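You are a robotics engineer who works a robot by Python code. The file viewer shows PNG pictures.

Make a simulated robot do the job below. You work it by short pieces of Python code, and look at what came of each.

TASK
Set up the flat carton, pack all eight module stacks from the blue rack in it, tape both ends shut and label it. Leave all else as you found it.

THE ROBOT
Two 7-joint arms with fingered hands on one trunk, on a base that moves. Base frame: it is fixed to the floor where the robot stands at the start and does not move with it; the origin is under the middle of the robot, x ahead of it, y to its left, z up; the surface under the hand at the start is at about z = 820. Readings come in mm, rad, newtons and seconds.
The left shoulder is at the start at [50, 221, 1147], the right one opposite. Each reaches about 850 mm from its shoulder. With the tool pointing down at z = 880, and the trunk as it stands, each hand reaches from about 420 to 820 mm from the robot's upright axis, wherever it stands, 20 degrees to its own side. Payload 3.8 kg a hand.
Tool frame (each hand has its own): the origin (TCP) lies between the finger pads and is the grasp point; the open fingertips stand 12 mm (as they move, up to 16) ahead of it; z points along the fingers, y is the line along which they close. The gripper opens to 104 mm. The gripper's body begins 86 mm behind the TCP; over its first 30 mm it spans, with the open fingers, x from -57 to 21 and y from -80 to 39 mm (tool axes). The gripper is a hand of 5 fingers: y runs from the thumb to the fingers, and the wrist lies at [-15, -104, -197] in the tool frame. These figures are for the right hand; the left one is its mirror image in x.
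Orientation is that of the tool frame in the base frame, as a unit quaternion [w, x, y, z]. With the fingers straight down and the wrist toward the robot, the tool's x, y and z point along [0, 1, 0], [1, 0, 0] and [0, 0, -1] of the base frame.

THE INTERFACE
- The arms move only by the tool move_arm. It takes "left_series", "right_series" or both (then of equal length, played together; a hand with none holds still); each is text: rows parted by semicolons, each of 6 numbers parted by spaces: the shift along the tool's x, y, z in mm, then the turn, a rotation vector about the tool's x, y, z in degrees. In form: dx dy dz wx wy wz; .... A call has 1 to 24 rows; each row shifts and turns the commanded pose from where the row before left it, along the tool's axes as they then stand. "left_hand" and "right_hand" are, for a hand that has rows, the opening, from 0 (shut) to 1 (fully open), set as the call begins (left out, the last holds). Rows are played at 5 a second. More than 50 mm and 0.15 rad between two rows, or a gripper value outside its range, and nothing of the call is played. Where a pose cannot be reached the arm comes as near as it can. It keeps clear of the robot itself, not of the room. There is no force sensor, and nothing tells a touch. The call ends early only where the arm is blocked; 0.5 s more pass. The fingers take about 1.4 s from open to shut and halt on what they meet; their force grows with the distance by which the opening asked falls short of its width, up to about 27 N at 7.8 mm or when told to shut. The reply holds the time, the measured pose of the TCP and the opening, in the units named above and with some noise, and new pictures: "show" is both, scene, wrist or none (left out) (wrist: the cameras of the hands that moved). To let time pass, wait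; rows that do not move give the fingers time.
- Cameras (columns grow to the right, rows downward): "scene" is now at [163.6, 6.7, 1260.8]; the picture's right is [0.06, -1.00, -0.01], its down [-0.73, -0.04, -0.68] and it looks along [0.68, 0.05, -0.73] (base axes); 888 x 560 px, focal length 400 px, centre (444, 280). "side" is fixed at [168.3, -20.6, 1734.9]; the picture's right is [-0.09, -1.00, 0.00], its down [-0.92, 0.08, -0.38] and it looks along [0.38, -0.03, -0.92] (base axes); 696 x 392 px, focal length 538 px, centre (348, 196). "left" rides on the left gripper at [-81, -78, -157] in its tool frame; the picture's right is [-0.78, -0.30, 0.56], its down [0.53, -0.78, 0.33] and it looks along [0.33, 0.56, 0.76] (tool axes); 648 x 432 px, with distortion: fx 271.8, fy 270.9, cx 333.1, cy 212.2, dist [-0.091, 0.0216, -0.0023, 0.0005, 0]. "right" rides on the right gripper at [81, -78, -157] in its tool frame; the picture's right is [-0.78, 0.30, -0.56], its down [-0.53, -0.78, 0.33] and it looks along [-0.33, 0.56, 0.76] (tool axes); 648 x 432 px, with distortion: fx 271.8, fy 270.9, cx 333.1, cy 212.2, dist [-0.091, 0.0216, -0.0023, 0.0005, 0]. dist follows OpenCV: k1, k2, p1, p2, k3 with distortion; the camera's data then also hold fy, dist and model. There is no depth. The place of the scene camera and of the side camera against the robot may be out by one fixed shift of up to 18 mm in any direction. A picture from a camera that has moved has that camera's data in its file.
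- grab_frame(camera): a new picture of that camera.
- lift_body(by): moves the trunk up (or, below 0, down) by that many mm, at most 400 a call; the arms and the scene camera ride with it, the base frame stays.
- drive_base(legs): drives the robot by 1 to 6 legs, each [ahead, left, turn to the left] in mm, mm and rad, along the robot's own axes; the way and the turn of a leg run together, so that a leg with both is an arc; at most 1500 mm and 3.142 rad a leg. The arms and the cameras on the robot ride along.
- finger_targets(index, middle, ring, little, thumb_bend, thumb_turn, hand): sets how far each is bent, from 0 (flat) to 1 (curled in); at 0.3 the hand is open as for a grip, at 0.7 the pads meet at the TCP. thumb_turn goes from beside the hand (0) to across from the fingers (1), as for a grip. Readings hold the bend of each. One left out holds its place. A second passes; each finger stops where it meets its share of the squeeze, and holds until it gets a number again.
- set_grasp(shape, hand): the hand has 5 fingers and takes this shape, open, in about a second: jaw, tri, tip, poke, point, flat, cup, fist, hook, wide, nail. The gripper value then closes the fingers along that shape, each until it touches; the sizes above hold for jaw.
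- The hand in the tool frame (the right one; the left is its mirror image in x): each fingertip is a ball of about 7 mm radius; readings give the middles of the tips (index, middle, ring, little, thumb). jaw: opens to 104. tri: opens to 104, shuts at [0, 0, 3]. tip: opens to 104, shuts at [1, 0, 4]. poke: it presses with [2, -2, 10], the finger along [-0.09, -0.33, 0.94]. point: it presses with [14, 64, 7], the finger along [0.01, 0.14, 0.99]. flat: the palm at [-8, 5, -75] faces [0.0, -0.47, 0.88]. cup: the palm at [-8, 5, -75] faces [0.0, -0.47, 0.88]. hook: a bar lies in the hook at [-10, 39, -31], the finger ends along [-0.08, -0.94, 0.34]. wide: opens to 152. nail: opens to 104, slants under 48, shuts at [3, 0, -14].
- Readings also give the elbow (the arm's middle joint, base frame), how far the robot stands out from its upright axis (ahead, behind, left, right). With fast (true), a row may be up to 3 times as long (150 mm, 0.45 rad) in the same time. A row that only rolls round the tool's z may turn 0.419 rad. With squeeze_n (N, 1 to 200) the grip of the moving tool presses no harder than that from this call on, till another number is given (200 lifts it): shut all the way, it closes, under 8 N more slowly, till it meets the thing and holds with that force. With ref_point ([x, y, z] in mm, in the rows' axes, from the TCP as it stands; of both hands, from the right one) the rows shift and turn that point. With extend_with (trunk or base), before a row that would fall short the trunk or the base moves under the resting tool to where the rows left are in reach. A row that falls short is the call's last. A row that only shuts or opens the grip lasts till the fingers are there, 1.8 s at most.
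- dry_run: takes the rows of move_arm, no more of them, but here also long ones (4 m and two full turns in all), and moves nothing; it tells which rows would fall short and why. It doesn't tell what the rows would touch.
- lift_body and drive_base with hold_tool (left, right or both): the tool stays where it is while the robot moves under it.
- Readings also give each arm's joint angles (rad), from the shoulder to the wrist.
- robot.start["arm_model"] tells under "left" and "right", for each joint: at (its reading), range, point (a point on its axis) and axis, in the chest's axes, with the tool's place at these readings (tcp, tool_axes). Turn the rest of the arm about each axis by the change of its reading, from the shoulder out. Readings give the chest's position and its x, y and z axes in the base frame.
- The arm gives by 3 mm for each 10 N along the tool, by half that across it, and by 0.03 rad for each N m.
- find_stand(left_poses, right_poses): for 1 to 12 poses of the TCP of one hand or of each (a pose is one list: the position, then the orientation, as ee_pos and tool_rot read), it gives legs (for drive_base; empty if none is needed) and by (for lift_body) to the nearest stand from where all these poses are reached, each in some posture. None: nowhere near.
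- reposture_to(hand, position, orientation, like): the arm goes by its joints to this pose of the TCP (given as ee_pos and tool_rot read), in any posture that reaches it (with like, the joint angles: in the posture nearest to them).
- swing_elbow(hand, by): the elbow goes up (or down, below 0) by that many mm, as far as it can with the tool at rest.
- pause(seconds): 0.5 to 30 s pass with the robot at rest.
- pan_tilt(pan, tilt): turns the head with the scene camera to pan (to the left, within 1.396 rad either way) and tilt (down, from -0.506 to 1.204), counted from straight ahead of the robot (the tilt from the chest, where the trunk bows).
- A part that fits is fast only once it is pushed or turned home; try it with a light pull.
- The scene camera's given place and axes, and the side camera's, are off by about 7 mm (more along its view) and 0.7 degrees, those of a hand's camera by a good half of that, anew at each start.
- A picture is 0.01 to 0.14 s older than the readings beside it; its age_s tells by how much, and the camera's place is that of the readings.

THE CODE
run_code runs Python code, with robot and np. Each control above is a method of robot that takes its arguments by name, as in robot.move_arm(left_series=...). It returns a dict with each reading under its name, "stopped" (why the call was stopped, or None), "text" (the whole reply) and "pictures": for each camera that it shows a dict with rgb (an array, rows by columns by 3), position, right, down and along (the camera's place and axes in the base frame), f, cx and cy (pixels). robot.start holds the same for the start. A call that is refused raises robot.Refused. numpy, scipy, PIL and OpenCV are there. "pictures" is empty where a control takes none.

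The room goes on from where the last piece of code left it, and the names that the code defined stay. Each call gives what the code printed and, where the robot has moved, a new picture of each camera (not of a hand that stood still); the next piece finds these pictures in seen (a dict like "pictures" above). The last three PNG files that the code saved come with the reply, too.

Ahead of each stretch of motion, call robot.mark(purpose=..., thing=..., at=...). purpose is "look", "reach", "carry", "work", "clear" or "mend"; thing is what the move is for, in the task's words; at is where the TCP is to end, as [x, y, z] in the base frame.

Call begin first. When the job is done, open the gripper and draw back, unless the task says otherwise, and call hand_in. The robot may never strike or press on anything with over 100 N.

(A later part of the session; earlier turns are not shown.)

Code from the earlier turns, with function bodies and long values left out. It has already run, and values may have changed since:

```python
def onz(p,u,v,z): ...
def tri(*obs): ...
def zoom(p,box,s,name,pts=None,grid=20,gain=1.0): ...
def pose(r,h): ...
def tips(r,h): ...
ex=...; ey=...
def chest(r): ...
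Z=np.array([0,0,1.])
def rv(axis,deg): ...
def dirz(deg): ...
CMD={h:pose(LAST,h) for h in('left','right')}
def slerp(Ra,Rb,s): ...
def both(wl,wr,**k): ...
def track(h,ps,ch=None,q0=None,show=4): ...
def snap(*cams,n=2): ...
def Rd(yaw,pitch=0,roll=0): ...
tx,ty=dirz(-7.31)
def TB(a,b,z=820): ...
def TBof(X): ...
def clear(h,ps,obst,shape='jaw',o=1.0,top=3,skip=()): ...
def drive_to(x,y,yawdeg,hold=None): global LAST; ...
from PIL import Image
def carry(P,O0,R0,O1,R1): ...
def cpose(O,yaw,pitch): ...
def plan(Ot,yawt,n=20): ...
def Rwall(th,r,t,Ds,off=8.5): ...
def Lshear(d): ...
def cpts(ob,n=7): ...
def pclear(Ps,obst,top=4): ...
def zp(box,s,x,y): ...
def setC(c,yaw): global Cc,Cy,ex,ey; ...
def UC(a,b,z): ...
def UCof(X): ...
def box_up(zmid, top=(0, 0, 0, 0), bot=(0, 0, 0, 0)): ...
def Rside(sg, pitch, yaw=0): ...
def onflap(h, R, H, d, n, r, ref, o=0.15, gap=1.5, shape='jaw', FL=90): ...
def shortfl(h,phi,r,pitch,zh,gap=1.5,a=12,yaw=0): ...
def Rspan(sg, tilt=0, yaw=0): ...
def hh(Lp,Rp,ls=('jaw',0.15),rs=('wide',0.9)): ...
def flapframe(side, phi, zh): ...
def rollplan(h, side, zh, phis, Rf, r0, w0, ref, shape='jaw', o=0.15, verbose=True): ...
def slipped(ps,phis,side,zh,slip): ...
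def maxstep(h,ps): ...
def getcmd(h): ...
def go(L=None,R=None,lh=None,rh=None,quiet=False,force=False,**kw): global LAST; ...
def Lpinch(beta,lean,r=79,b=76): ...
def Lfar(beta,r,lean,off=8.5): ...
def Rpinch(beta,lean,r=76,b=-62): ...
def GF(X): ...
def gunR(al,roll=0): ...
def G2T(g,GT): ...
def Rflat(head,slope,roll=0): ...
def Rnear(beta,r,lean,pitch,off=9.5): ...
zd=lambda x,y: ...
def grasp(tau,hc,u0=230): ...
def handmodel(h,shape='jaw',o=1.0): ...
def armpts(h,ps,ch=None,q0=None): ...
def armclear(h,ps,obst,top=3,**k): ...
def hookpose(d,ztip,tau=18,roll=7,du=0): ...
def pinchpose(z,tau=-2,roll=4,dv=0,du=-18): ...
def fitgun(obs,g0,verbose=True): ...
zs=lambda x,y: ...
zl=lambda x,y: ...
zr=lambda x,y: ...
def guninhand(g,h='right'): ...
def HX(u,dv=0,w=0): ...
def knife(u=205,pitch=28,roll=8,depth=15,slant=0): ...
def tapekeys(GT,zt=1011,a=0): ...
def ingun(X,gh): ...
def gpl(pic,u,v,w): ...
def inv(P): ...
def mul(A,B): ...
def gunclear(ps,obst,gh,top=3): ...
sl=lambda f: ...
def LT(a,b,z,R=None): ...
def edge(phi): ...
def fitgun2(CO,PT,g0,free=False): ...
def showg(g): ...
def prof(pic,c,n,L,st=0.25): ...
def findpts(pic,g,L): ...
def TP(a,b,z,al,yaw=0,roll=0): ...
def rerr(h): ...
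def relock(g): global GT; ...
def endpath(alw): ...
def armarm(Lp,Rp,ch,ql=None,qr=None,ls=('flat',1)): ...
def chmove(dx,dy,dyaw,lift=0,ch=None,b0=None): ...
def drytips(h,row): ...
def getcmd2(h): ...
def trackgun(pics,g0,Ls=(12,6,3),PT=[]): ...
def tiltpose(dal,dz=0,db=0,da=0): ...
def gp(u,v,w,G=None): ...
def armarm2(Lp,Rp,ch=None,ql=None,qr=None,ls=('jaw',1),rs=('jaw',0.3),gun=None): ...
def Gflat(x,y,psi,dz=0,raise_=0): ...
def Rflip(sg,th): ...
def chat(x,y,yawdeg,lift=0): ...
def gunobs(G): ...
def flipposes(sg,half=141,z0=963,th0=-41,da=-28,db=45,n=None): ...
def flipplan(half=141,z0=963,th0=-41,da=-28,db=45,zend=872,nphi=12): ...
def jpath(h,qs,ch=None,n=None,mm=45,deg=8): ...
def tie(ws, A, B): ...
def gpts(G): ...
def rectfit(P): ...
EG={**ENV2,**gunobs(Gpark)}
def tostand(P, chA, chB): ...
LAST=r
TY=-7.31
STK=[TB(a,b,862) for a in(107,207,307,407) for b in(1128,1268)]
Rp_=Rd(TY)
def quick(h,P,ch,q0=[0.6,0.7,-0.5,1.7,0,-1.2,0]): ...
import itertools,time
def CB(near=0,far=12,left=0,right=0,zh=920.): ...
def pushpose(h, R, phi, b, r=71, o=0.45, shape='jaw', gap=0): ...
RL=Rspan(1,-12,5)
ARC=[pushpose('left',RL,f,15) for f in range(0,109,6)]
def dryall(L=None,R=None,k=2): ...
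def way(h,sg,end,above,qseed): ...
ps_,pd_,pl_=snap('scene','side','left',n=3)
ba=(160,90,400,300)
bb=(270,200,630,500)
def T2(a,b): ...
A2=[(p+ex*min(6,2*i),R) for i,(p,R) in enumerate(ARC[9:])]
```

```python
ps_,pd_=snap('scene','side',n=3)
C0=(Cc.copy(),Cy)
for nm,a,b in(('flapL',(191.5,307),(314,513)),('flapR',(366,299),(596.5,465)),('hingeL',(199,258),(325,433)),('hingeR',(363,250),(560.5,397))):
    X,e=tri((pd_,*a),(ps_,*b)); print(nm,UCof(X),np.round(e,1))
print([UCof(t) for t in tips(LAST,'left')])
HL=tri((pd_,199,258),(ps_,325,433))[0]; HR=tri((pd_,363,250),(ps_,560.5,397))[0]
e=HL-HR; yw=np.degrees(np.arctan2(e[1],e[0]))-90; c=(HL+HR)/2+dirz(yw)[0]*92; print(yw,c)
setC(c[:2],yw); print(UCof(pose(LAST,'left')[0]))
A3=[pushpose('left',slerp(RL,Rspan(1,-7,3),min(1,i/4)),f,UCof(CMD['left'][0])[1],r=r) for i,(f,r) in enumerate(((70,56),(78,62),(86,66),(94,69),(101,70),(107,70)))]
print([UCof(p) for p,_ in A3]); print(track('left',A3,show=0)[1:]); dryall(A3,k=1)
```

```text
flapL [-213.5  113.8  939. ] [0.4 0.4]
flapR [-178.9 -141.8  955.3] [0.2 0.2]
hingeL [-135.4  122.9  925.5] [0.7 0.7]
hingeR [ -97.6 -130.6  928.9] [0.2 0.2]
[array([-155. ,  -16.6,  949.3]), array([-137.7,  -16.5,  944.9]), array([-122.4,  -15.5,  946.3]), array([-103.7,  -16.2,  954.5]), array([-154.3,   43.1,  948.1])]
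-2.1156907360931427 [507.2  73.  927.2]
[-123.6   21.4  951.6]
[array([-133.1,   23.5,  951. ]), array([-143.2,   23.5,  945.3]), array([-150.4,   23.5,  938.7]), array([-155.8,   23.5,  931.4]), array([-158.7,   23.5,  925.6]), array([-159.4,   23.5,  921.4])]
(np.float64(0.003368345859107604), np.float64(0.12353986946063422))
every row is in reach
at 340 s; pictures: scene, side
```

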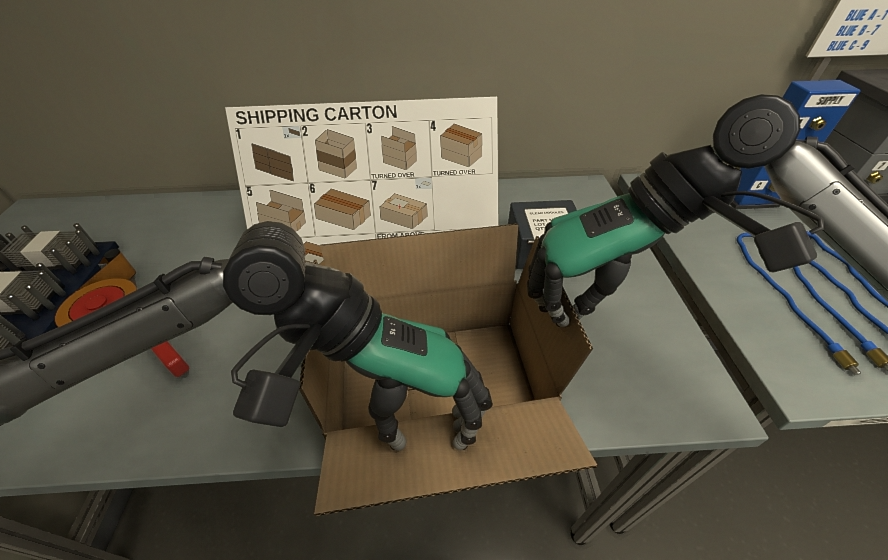

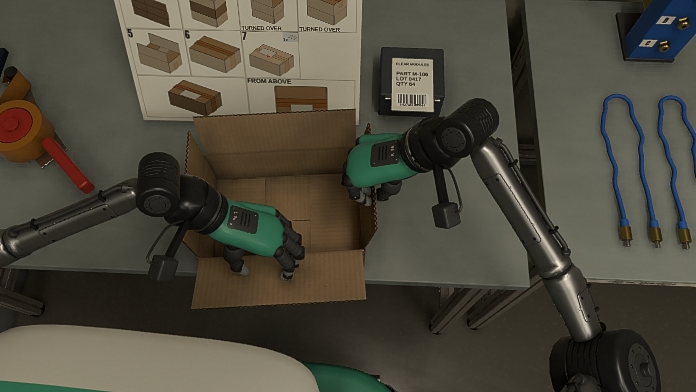

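```python
A3=[(p+Z*2,R) for p,R in A3]; A3[0]=(A3[0][0]-Z*2,A3[0][1])
go(L=A3,quiet=True); print(UCof(pose(LAST,'left')[0]),rerr('left'),rerr('right'))
ps_,pd_=snap('scene','side',n=1); zoom(ps_,(270,200,650,560),3,'b.png',gain=1.4)
p,R=CMD['left']
up=[(p+Z*14,R),(p+Z*32+ex*4,R),(p+Z*55+ex*14,R),(p+Z*80+ex*30+ey*8,R),(p+Z*105+ex*48+ey*25,R)]
robot.mark(purpose='clear',thing='near flap',at=[float(x) for x in up[-1][0]])
go(L=up)
```

```text
[-159.3   21.9  928.3] [-0.6 -0.3  0.3] [ 0.2 -0.   1.1]
left [ 397.3  123.1 1030.1] err [-0.4 -2.4  1.7] 0.2deg w 47.4 q [0.91, 0.94, -0.85, 2.35, 1.54, -1.29, -0.09] elb [356.0, 530.0, 1119.0]
right [473.  -67.4 996.8] err [ 1.2 -2.8  1.8] 0.5deg w 0.0 q [0.73, 0.77, -0.57, 1.95, 1.53, -1.53, -0.74] elb [200.0, -312.0, 1071.0]
t 343.2 stopped None chest [80.4, 129.8, 1231.9] base [92.9, 127.7, -0.187]
at 343 s; pictures: scene, left, side, b.png
```

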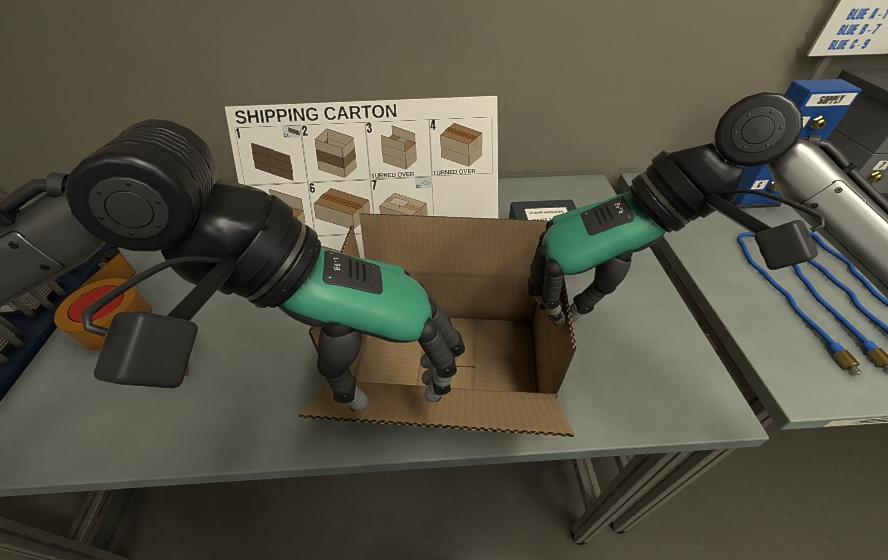

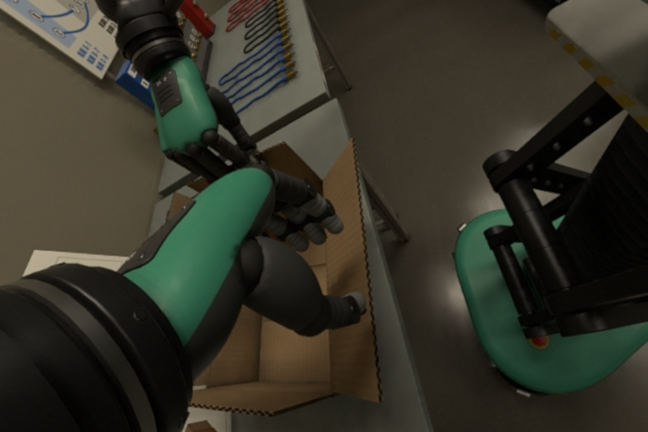

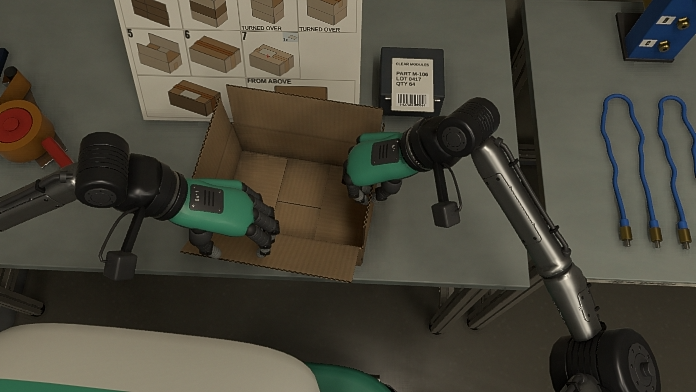

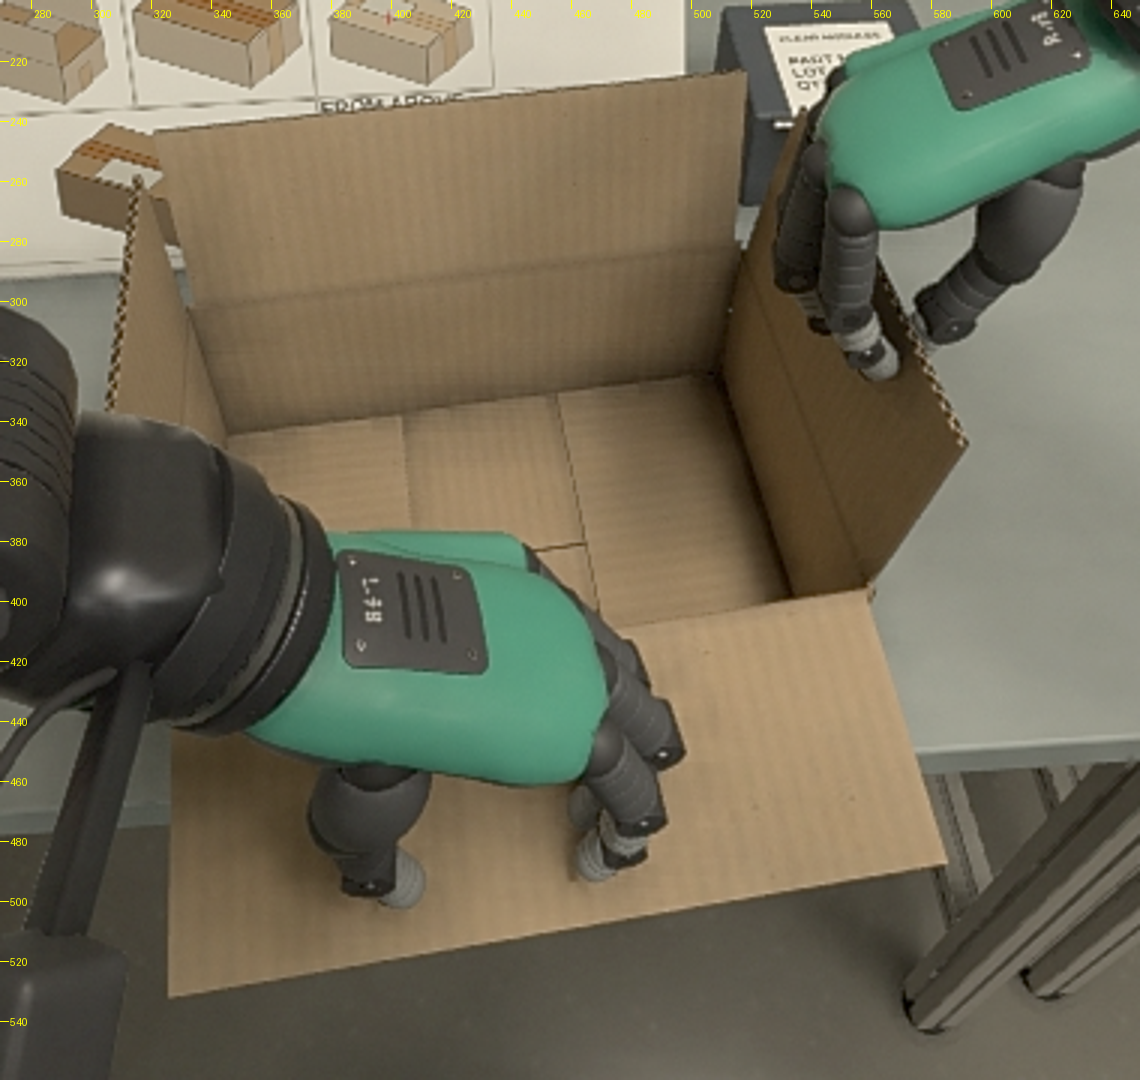

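```python
setC(C0[0][:2],C0[1])
bx_,by_,bh_=LAST['robot x, y, heading']; f_,l_=dirz(np.degrees(bh_)); B_=np.array([bx_,by_,0]); ch=chest(LAST)
robot.mark(purpose='clear',thing='carton flap',at=[float(x) for x in B_+f_*350-l_*320+Z*1080])
p,R=CMD['right']
go(R=[(p,R)]*2,rh=0.3,squeeze_n=200,quiet=True)
wr=[(p,R),(p+Z*45,R),(p+Z*70-ey*70-ex*10,R),(B_+f_*360-l_*310+Z*1080,rv(Z,-20)@R)]
Lc_=(B_+f_*480+l_*330+Z*1045,Rd(np.degrees(bh_)+10))
pl,Rl_=CMD['left']; wl=[(pl,Rl_),(pl+Z*25+ex*25+ey*50,slerp(Rl_,Lc_[1],.2)),Lc_]
psL,psR=both(wl,wr,smooth=10); print(len(psL)); print(track('left',psL,show=4)[1:]); print(track('right',psR,show=6)[1:])
OB={**EG,**CB(near=50)}; clear('left',psL,OB,'jaw',0.75); clear('right',psR,OB,'jaw',0.3)
go(L=psL,R=psR,lh=0.75)
ps_,pd_=snap('scene','side',n=4)
zoom(pd_,(160,70,400,300),5,'a.png',gain=1.4); zoom(ps_,(270,200,630,500),3.6,'b.png',gain=1.4)
```

```text
13
left 0 [ 407.6  138.7 1035.7] [0.9, 1.01, -0.81, 2.37, 1.54, -1.27, -0.05] e 0 0 elb [ 344.  546. 1129.] wr [ 434.  246. 1230.]
left 4 [ 472.3  210.6 1051.6] [0.87, 1.31, -0.7, 2.39, 1.48, -1.16, 0.23] e 0 0 elb [ 294.  596. 1180.] wr [ 443.  311. 1249.]
left 8 [ 557.1  294.5 1048. ] [0.84, 1.43, -0.69, 2.27, 1.25, -1.15, 0.59] e 0 0 elb [ 270.  611. 1204.] wr [ 476.  358. 1247.]
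left 12 [ 625.9  362.7 1045. ] [0.87, 1.36, -0.72, 2.09, 1.01, -1.3, 0.86] e 0 0 elb [ 286.  603. 1190.] wr [ 522.  379. 1242.]
(np.float64(0.00347055208143799), np.float64(0.1075721943926129))
right 0 [ 471.8  -64.6 1009.2] [0.76, 0.77, -0.58, 1.96, 1.54, -1.54, -0.71] e 0 0 elb [ 201. -314. 1077.] wr [ 467. -170. 1207.]
right 6 [ 440.2 -147.7 1066.9] [0.75, 1.06, -0.42, 2.0, 1.8, -1.57, -0.76] e 0 0 elb [ 150. -361. 1128.] wr [ 430. -253. 1264.]
right 12 [ 389.  -243.8 1080. ] [0.45, 1.88, -0.4, 2.07, 2.38, -1.06, -1.04] e 0 0 elb [  23. -371. 1312.] wr [ 349. -341. 1277.]
(np.float64(0.03474522643582687), np.float64(0.4117244195003562))
left clear: [((30, 'idx', 5), 'leftF'), ((46, 'thumb', 0), 'nearF'), ((102, 'mid', 0), 'nearW')]
right clear: [((13, 'idx', 0), 'rightF'), ((81, 'idx', 0), 'rightW'), ((89, 'idx', 0), 'nearF')]
left [ 626.   360.9 1047.3] err [ 0.1 -1.8  2.3] 0.2deg w 77.9 q [0.84, 1.33, -0.67, 2.09, 1.0, -1.33, 0.86] elb [288.0, 603.0, 1186.0]
right [ 388.5 -247.3 1079.4] err [-0.5 -3.5 -0.6] 0.2deg w 32.6 q [0.02, 1.21, 0.39, 2.06, 1.86, -1.57, -0.74] elb [53.0, -370.0, 1134.0]
t 347.9 stopped None chest [80.4, 129.9, 1232.3] base [92.9, 127.7, -0.187]
at 348 s; pictures: scene, right, left, side, a.png, b.png
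```

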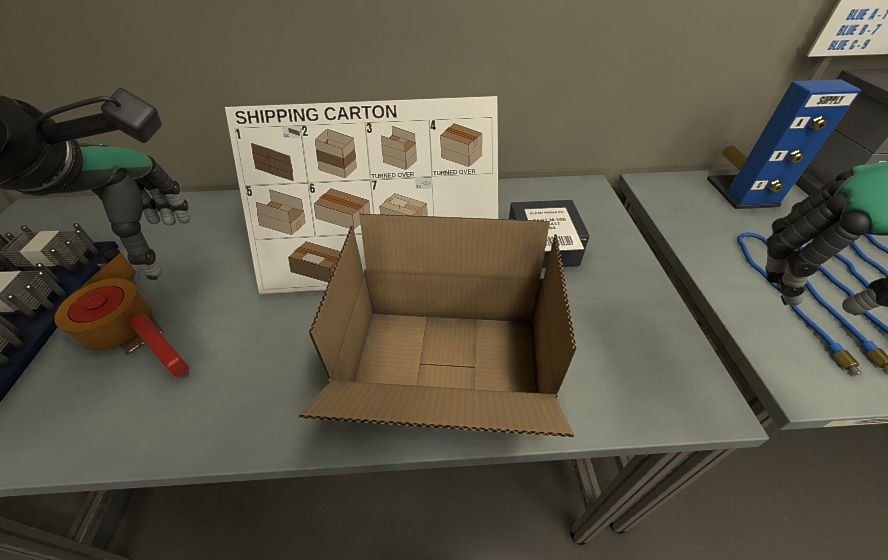

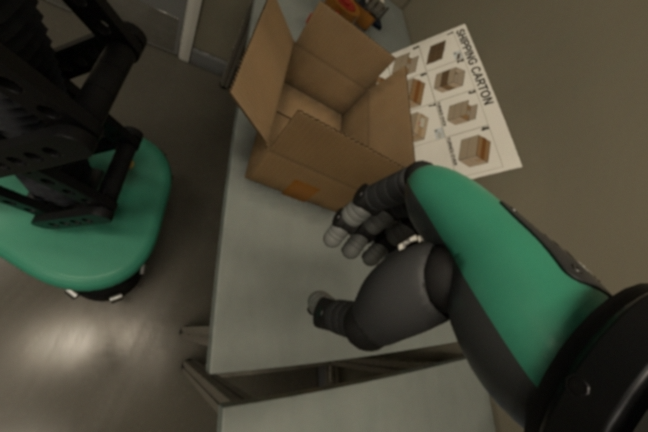

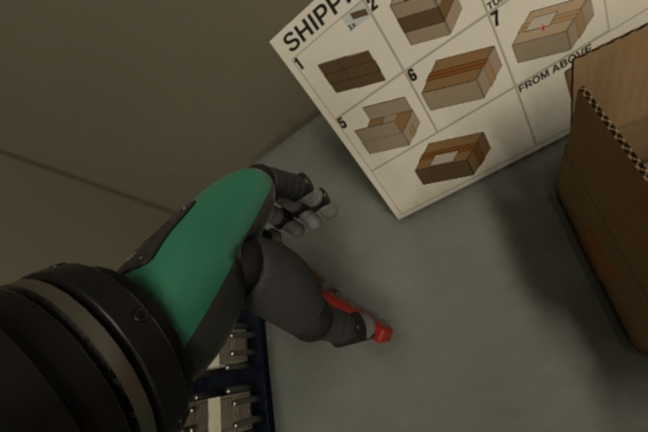

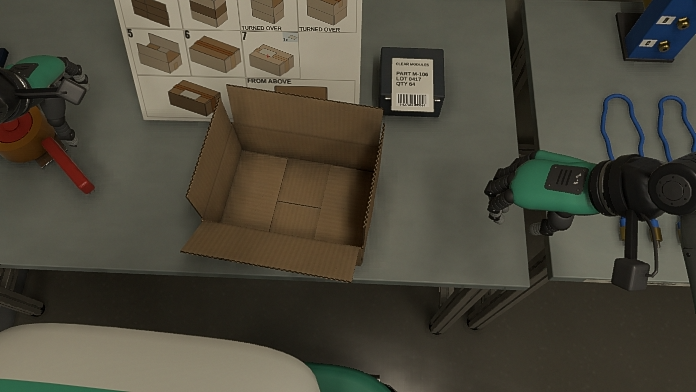

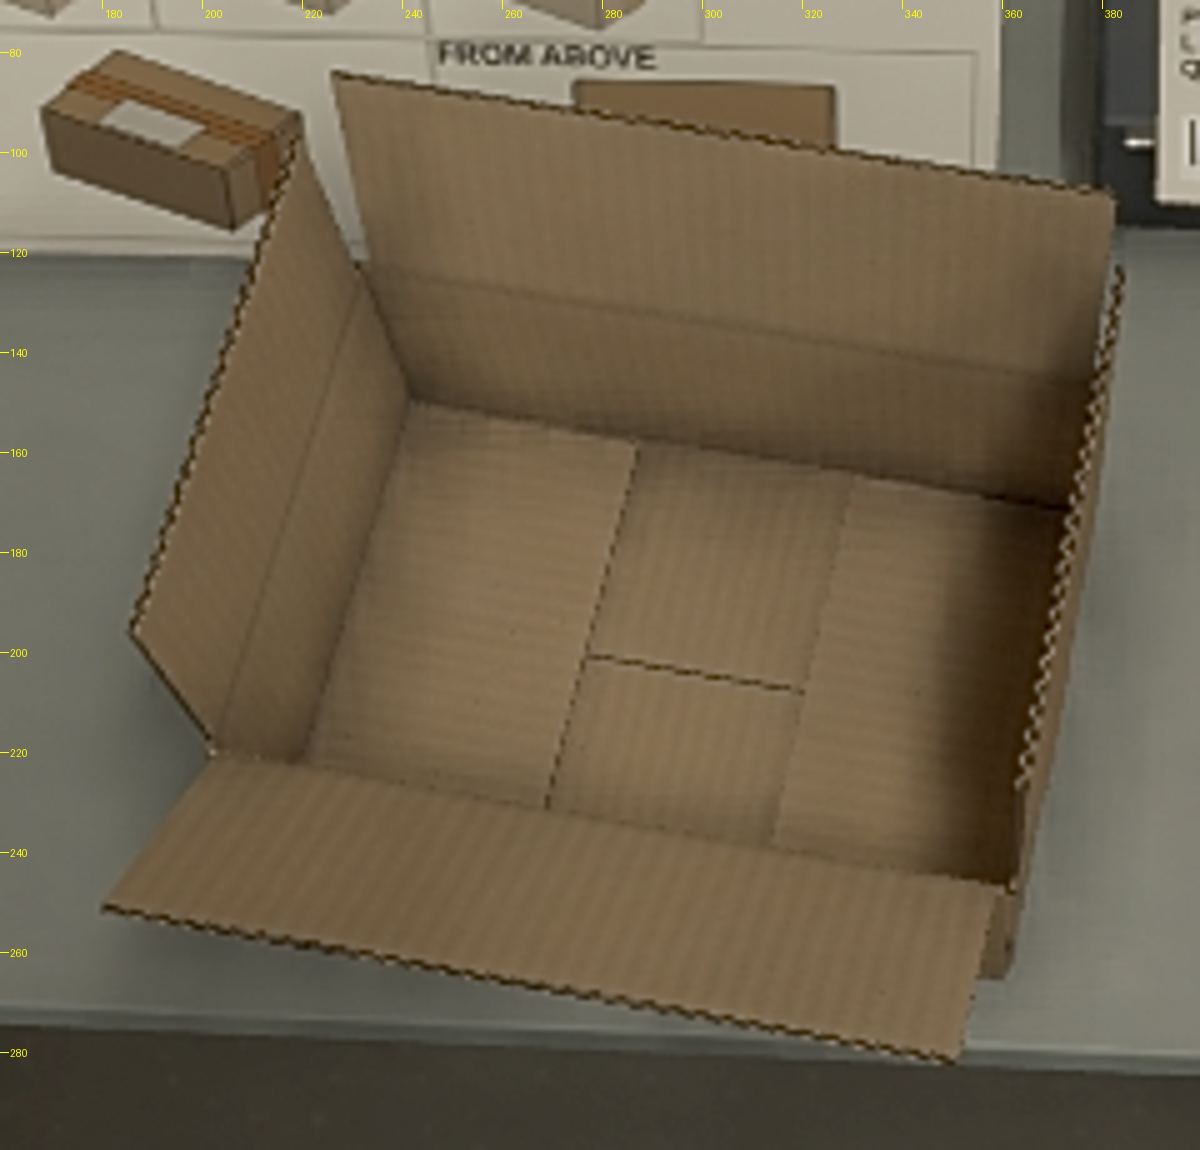

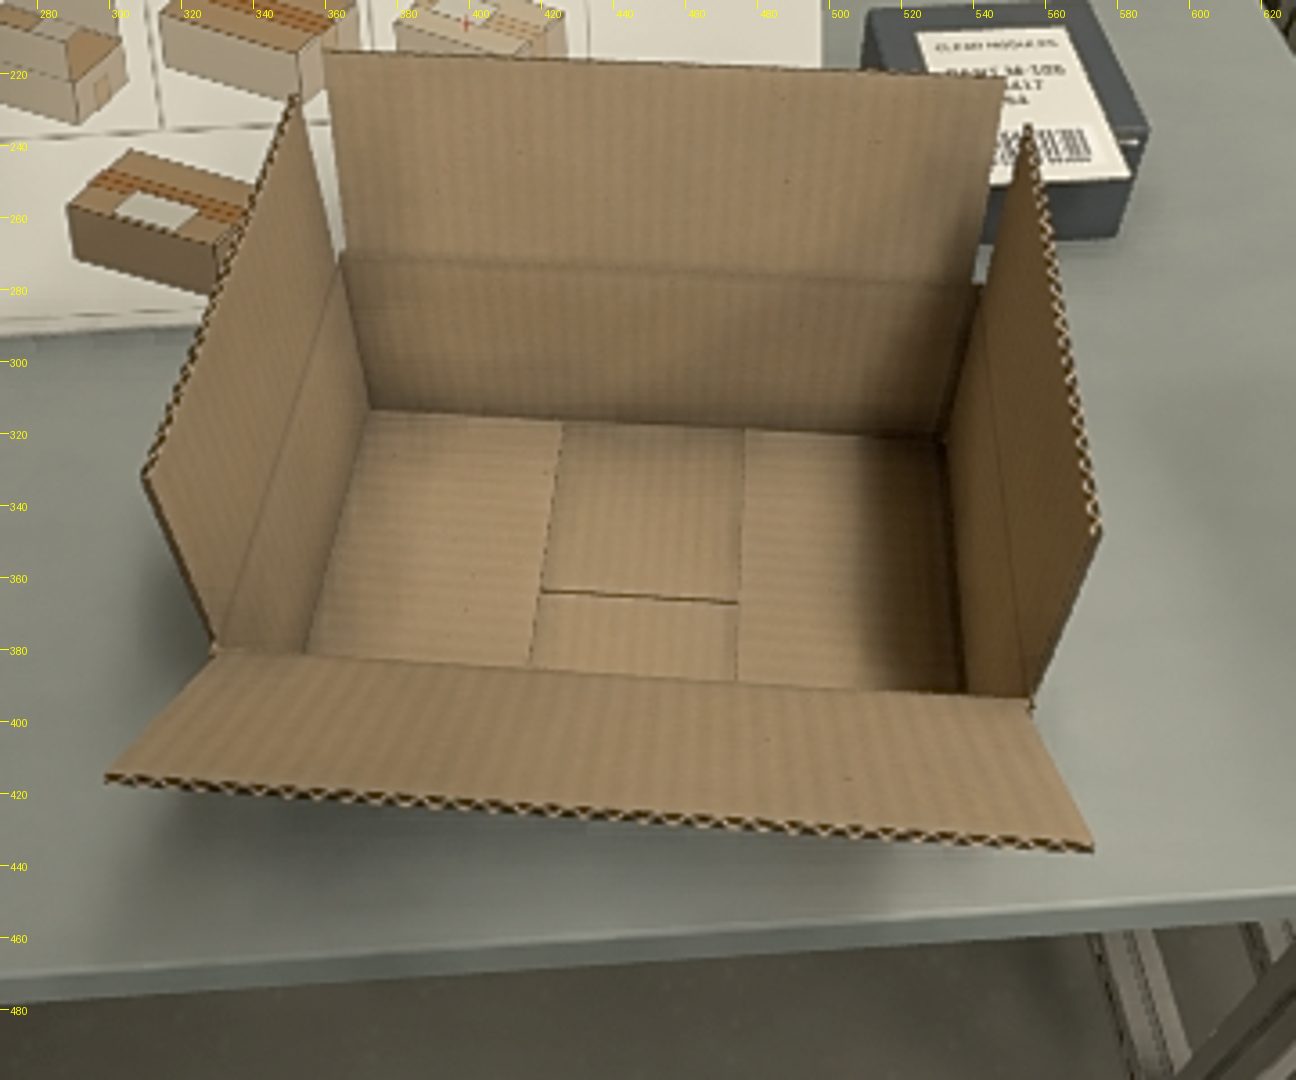

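```python
ba=(160,70,400,300); bb=(270,200,630,500)
def T2(a,b): return tri((pd_,*zp(ba,5,*a)),(ps_,*zp(bb,3.6,*b)))
K={}
for nm,a,b in(('flapL',(103,908),(105,777)),('flapR',(958,1060),(1094,848)),('hNL',(212,750),(214,648)),('hNR',(1012,885),(1031,705)),('hFL',(358,264),(340,258)),('rflap near',(1022,788),(1096,530)),('rflap far',(1120,268),(1028,126)),('lflap near',(134,632),(146,474)),('lflap far',(297,142),(294,96)),('farL',(332,73),(325,50)),('farR',(1113,193),(1006,76)),('floorFL',(411,398),(371,408)),('floorFR',(1070,510),(944,440))):
    X,e=T2(a,b); K[nm]=X; print(nm,UCof(X),np.round(e,1))
P=np.array([K['lflap far'],K['rflap far'],K['rflap near'],K['lflap near']]); c,y1=rectfit(P)
setC(c[:2],y1)
for nm in K: print(nm,UCof(K[nm]))
```

```text
flapL [-143.   133.1  984.2] [0. 0.]
flapR [-162.  -118.3  982.4] [0.3 0.3]
hNL [-72.5 131.1 926.3] [0.4 0.4]
hNR [ -89.3 -128.6  918.4] [0.7 0.7]
hFL [111.3 118.1 920.5] [0.9 0.9]
rflap near [ -89.  -128.8 1013.1] [0.3 0.3]
rflap far [  83.7 -143.8 1010.5] [0.4 0.4]
lflap near [ -68.1  132.2 1013.7] [0.1 0.1]
lflap far [ 101.9  118.1 1012.3] [0.2 0.2]
farL [ 127.2  110.8 1014.1] [0.4 0.4]
farR [ 108.1 -139.7 1013.9] [0.6 0.6]
floorFL [108.6 117.6 825.6] [0.1 0.1]
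floorFR [  79.4 -137.1  838.6] [2.4 2.4]
centre [ 536.5   51.9 1012.4] yaw -14.870368800578731 -15.453178529136022 size 262.1604283133885 171.9690506106293
flapL [-160.1  127.1  984.2]
flapR [-160.3 -125.   982.4]
hNL [-89.6 130.3 926.3]
hNR [ -87.  -129.8  918.4]
hFL [ 94.6 131.1 920.5]
rflap near [ -86.7 -130.  1013.1]
rflap far [  86.7 -132.1 1010.5]
lflap near [ -85.3  131.8 1013.7]
lflap far [  85.3  130.4 1012.3]
farL [ 111.   125.  1014.1]
farR [ 110.6 -126.2 1013.9]
floorFL [ 92.  130.3 825.6]
floorFR [  81.9 -125.8  838.6]
at 348 s; pictures: none, as the robot has not moved
```

```python
OB={**EG,**CB(near=48,far=12,zh=923)}
SLOT=[UC(a,b,856) for a in(30,-33) for b in(-68,48)]; Rc_=Rd(Cy)
for tb,hd,lift in itertools.product((590,630),(-20,-27),(0,-60)):
    b=TB(-305,tb); ch=chat(b[0],b[1],hd,lift)
    ms=[quick('left',(p-ty*10,Rp_),ch,[0.8,0.7,-0.8,1.3,0.5,-1.2,1.5])[0] for p in STK[:6]]; mc=[quick('left',(p+Z*dz,Rc_),ch,[1.0,0.1,-1.3,1.3,0.2,-1.2,0.8])[0] for dz in(0,210) for p in SLOT]
    print(tb,hd,lift,np.round(ms,2).tolist(),np.round(mc,2).tolist())
b=TB(-305,610); ch=chest(LAST); bx_,by_,bh_=LAST['robot x, y, heading']
for f in(.5,1):
    c_=chat(bx_+(b[0]-bx_)*f,by_+(b[1]-by_)*f,np.degrees(bh_)+(-24-np.degrees(bh_))*f)
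    for h in('left','right'):
        Pq=tostand(CMD[h],ch,c_); print(Pq[0]); clear(h,[Pq],OB,'jaw',top=2); armclear(h,[Pq],OB,top=1,ch=c_)
```

```text
590 -20 0 [0.58, 0.72, 0.84, 0.3, 0.97, -4.5] [0.3, 0.56, 0.34, 0.42, 0.33, 0.3, 0.17, 0.16]
590 -20 -60 [0.36, 0.59, 0.73, 0.45, 1.08, -4.45] [0.33, 0.47, 0.33, 0.31, 0.29, 0.25, 0.15, 0.19]
590 -27 0 [0.47, 0.71, 0.6, 0.72, 0.82, -1.66] [0.46, 0.51, 0.38, 0.37, 0.25, 0.23, 0.1, 0.12]
590 -27 -60 [0.32, 0.54, 0.43, 0.38, 0.84, -0.45] [0.43, 0.41, 0.27, 0.26, 0.2, 0.18, 0.11, 0.16]
630 -20 0 [0.58, 0.63, 0.8, 0.34, 1.13, -0.17] [0.13, 0.57, 0.19, 0.42, 0.18, 0.32, 0.2, 0.15]
630 -20 -60 [0.37, 0.48, 0.69, 0.56, 1.14, 0.23] [0.17, 0.48, 0.21, 0.32, 0.16, 0.27, 0.18, 0.17]
630 -27 0 [0.46, 0.62, 0.61, 0.81, 0.99, -0.03] [0.3, 0.52, 0.33, 0.37, 0.3, 0.23, 0.14, 0.11]
630 -27 -60 [0.3, 0.45, 0.38, 0.24, 0.86, 0.51] [0.34, 0.42, 0.32, 0.26, 0.25, 0.18, 0.11, 0.14]
[ 668.1  389.  1045. ]
left clear: [((129, 'idx', 0), 'sign'), ((171, 'thumb', 0), 'gunH')]
left arm clear: [((265, 3, 0), 'rack')]
[ 362.6 -186.1 1080. ]
right clear: [((101, 'idx', 0), 'rightF'), ((139, 'idx', 0), 'nearF')]
right arm clear: [((314, 9, 0), 'rightF')]
[ 702.8  412.9 1045. ]
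left clear: [((110, 'idx', 0), 'sign'), ((170, 'thumb', 0), 'gunH')]
left arm clear: [((237, 3, 0), 'rack')]
[ 332.9 -123.  1080. ]
right clear: [((74, 'mid', 0), 'rightF'), ((97, 'idx', 0), 'nearF')]
right arm clear: [((290, 9, 0), 'rightF')]
at 348 s; pictures: none, as the robot has not moved
```

```python
b=TB(-305,620)
robot.mark(purpose='reach',thing='first module stack in the blue rack',at=[float(x) for x in STK[0]])
r=drive_to(b[0],b[1],-23)
r=robot.pan_tilt(pan=1.05,tilt=0.72); LAST=r
ps_,pl_=snap('scene','left',n=4)
Image.fromarray(ps_['rgb']).resize((1776,1120),Image.BICUBIC).save('a.png')
```

```text
left [ 701.7  425.7 1045.9] err [0. 0. 0.] 0.0deg w 77.9 q [0.84, 1.33, -0.67, 2.09, 1.0, -1.33, 0.86] elb [427.0, 734.0, 1184.0]
right [ 336.5 -115.7 1080.5] err [0. 0. 0.] 0.0deg w 32.6 q [0.02, 1.21, 0.39, 2.06, 1.86, -1.57, -0.74] elb [-22.0, -165.0, 1138.0]
t 350.1 stopped None chest [120.7, 321.7, 1233.5] base [133.9, 317.4, -0.405]
at 352 s; pictures: scene, right, left, side, a.png
```

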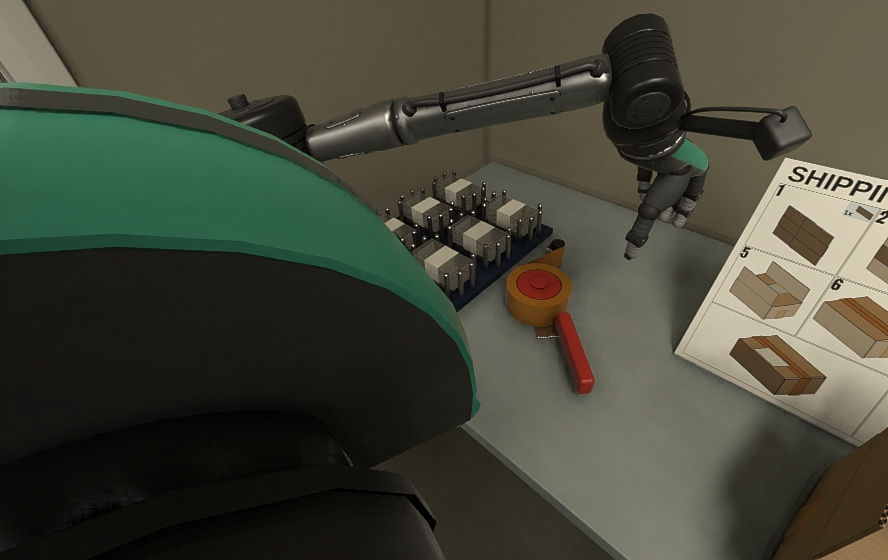

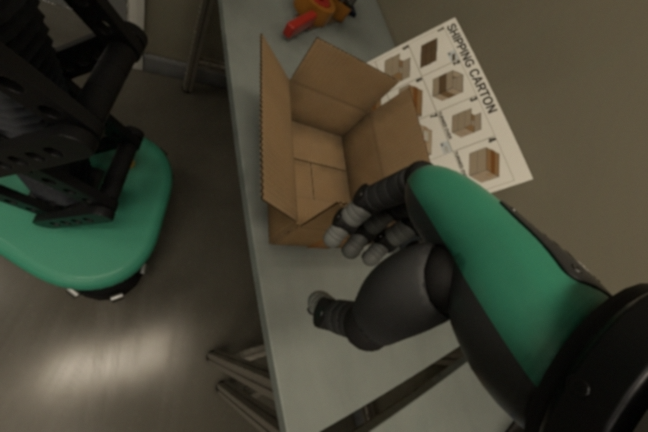

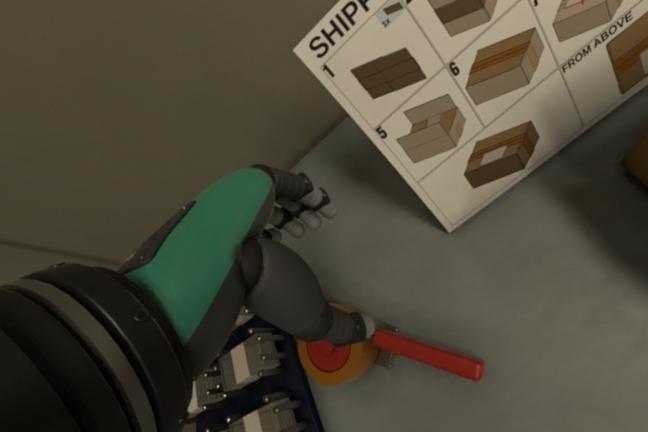

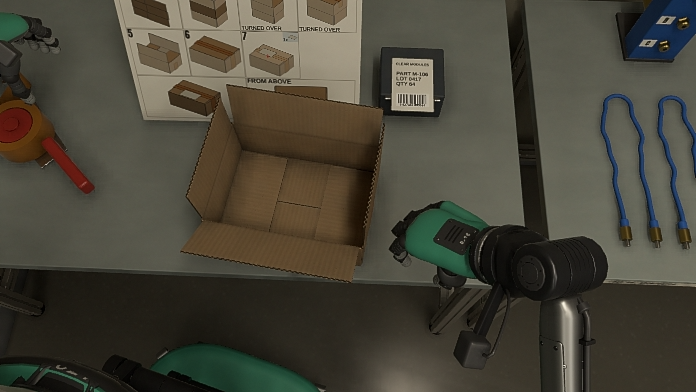

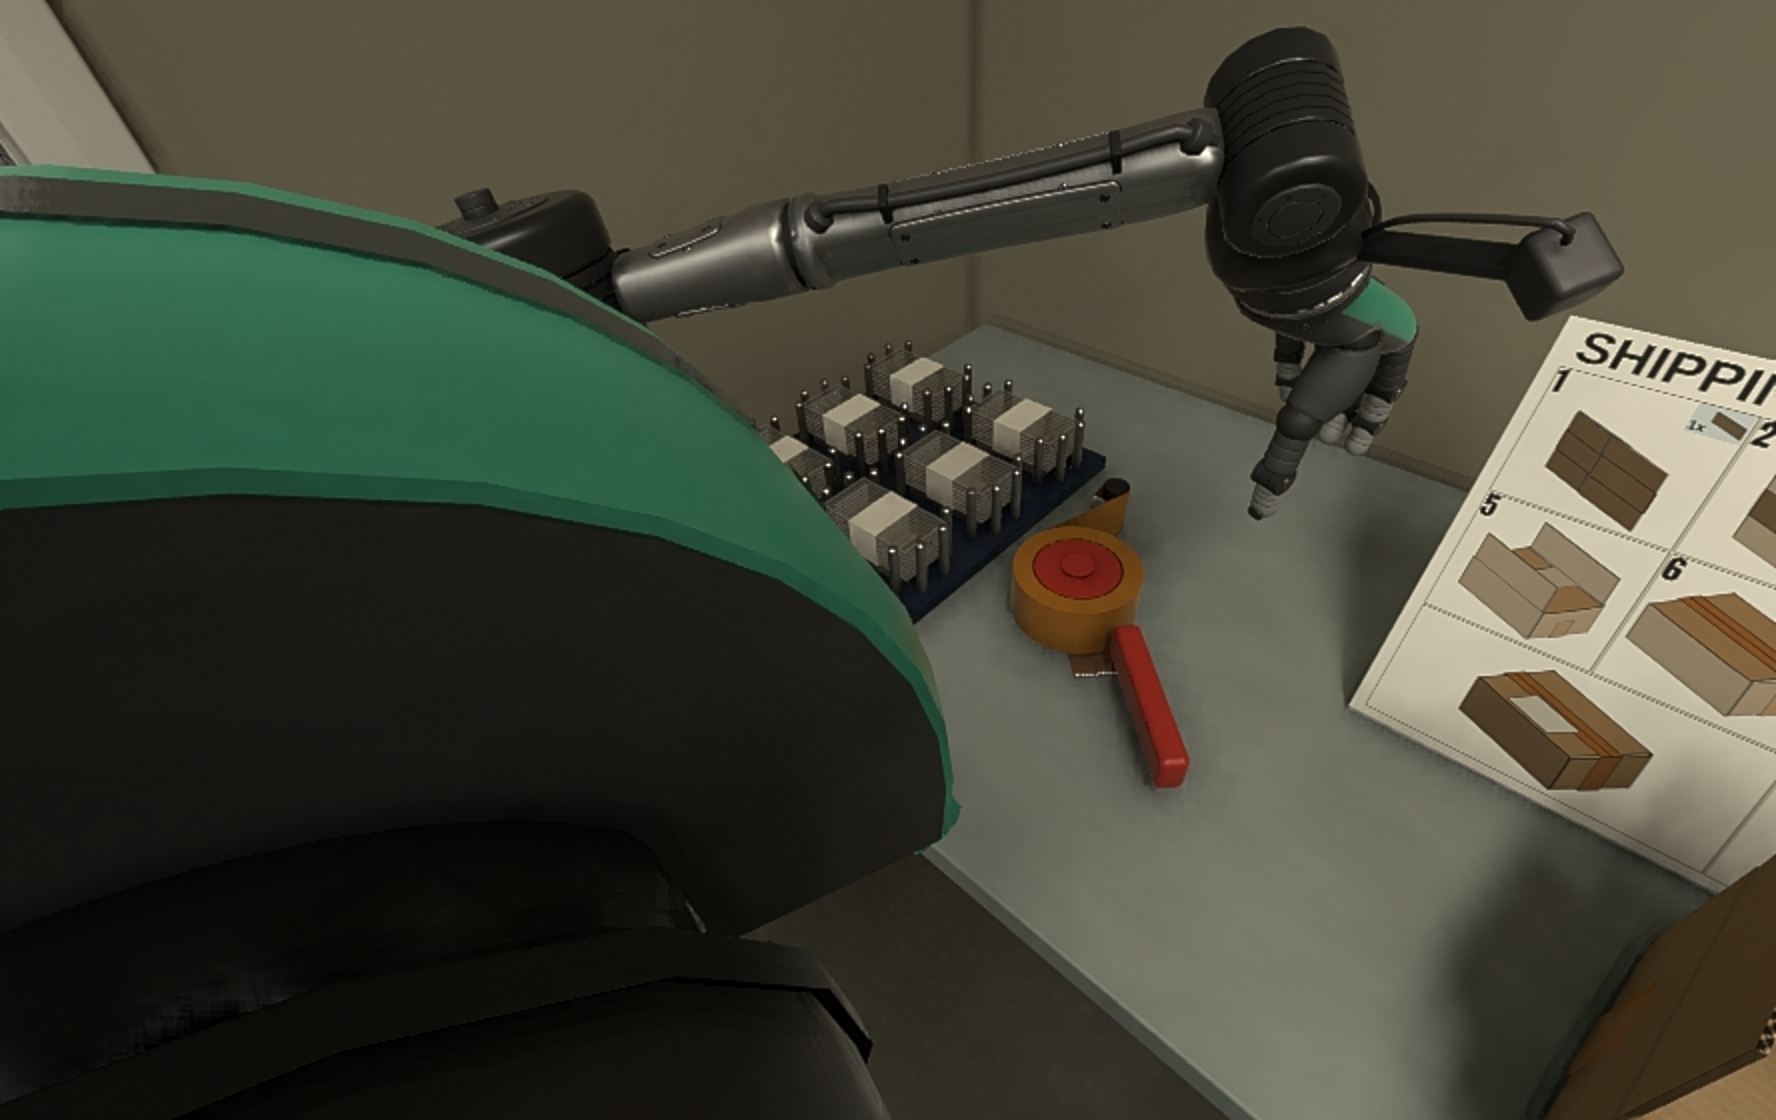

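```python
PS1=ps_
bx_,by_,bh_=LAST['robot x, y, heading']; f_,l_=dirz(np.degrees(bh_)); B_=np.array([bx_,by_,0]); ch=chest(LAST)
def Rlean(yaw,lean=0,pitch=0):
    f,l=dirz(yaw); return rv(l,-pitch)@rv(f,-lean)@Rd(yaw)
Rt_=Rlean(TY,16); print(Rt_@np.array([15,-104,-197.]))
Hov=(STK[0]-ty*8+Z*100,Rt_)
wl=[CMD['left'],(TB(170,980,1030),slerp(CMD['left'][1],Rt_,.6)),Hov]
p,R=CMD['right']; wr=[(p,R),(B_+f_*270-l_*430+Z*1080,rv(Z,-22)@R)]
psL,psR=both(wl,wr,smooth=25); print(len(psL)); print(track('left',psL,show=4)[1:]); print(track('right',psR,show=6)[1:])
clear('left',psL,OB,'jaw',0.75); armclear('left',psL,OB)
go(L=psL,R=psR)
ps_,pl_=snap('scene','left',n=5); PL1=pl_
zoom(pl_,(160,130,560,432),3.3,'a.png',gain=1.6); zoom(PS1,(380,160,570,320),7,'b.png',gain=1.5)
```

```text
[-94.4  81.4 185.2]
10
left 0 [ 694.   452.9 1043.6] [0.76, 1.51, -0.65, 2.14, 1.09, -1.18, 0.87] e 0 0 elb [ 398.  756. 1219.] wr [ 597.  495. 1241.]
left 4 [ 652.2  598.7 1027.1] [0.79, 2.15, -1.05, 2.15, 1.68, -0.51, 0.45] e 0 0 elb [ 274.  776. 1344.] wr [ 557.  661. 1220.]
left 8 [611.2 735.3 973.5] [1.25, 2.22, -1.62, 1.87, 2.21, -0.58, -0.37] e 0 0 elb [ 213.  792. 1287.] wr [ 516.  814. 1160.]
left 9 [603.6 760.1 962. ] [1.34, 2.22, -1.71, 1.79, 2.26, -0.64, -0.48] e 0 0 elb [ 208.  794. 1272.] wr [ 509.  842. 1148.]
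(np.float64(0.0032801506509145444), np.float64(0.3288092918448733))
right 0 [ 326.8 -121.1 1080.5] [-0.05, 1.17, 0.49, 2.09, 1.84, -1.61, -0.73] e 0 0 elb [ -25. -158. 1127.] wr [ 264. -205. 1278.]
right 6 [ 246.6 -165.6 1080.1] [-0.34, 0.93, 0.96, 2.15, 1.75, -1.78, -0.69] e 0 0 elb [ -69. -110. 1081.] wr [ 165. -232. 1278.]
right 9 [ 212.5 -184.5 1080. ] [-0.44, 0.86, 1.12, 2.15, 1.74, -1.81, -0.7] e 0 0 elb [ -88.  -92. 1076.] wr [ 124. -242. 1278.]
(np.float64(0.004456559156309632), np.float64(0.19474557253568947))
left clear: [((57, 'ring', 9), 'rack'), ((122, 'idx', 6), 'gunR'), ((127, 'ring', 9), 'table')]
left arm clear: [((209, 9, 9), 'rack'), ((278, 9, 9), 'table'), ((308, 9, 3), 'gunR')]
left [602.1 759.8 963.1] err [-1.5 -0.3  1.1] 0.1deg w 77.9 q [1.32, 2.22, -1.7, 1.8, 2.27, -0.62, -0.48] elb [206.0, 796.0, 1277.0]
right [ 213.1 -186.1 1079.7] err [ 0.6 -1.6 -0.3] 0.3deg w 32.6 q [-0.46, 0.87, 1.13, 2.14, 1.75, -1.79, -0.71] elb [-93.0, -93.0, 1081.0]
t 354.3 stopped None chest [118.6, 318.9, 1233.7] base [133.8, 317.1, -0.405]
at 354 s; pictures: scene, right, left, side, a.png, b.png
```

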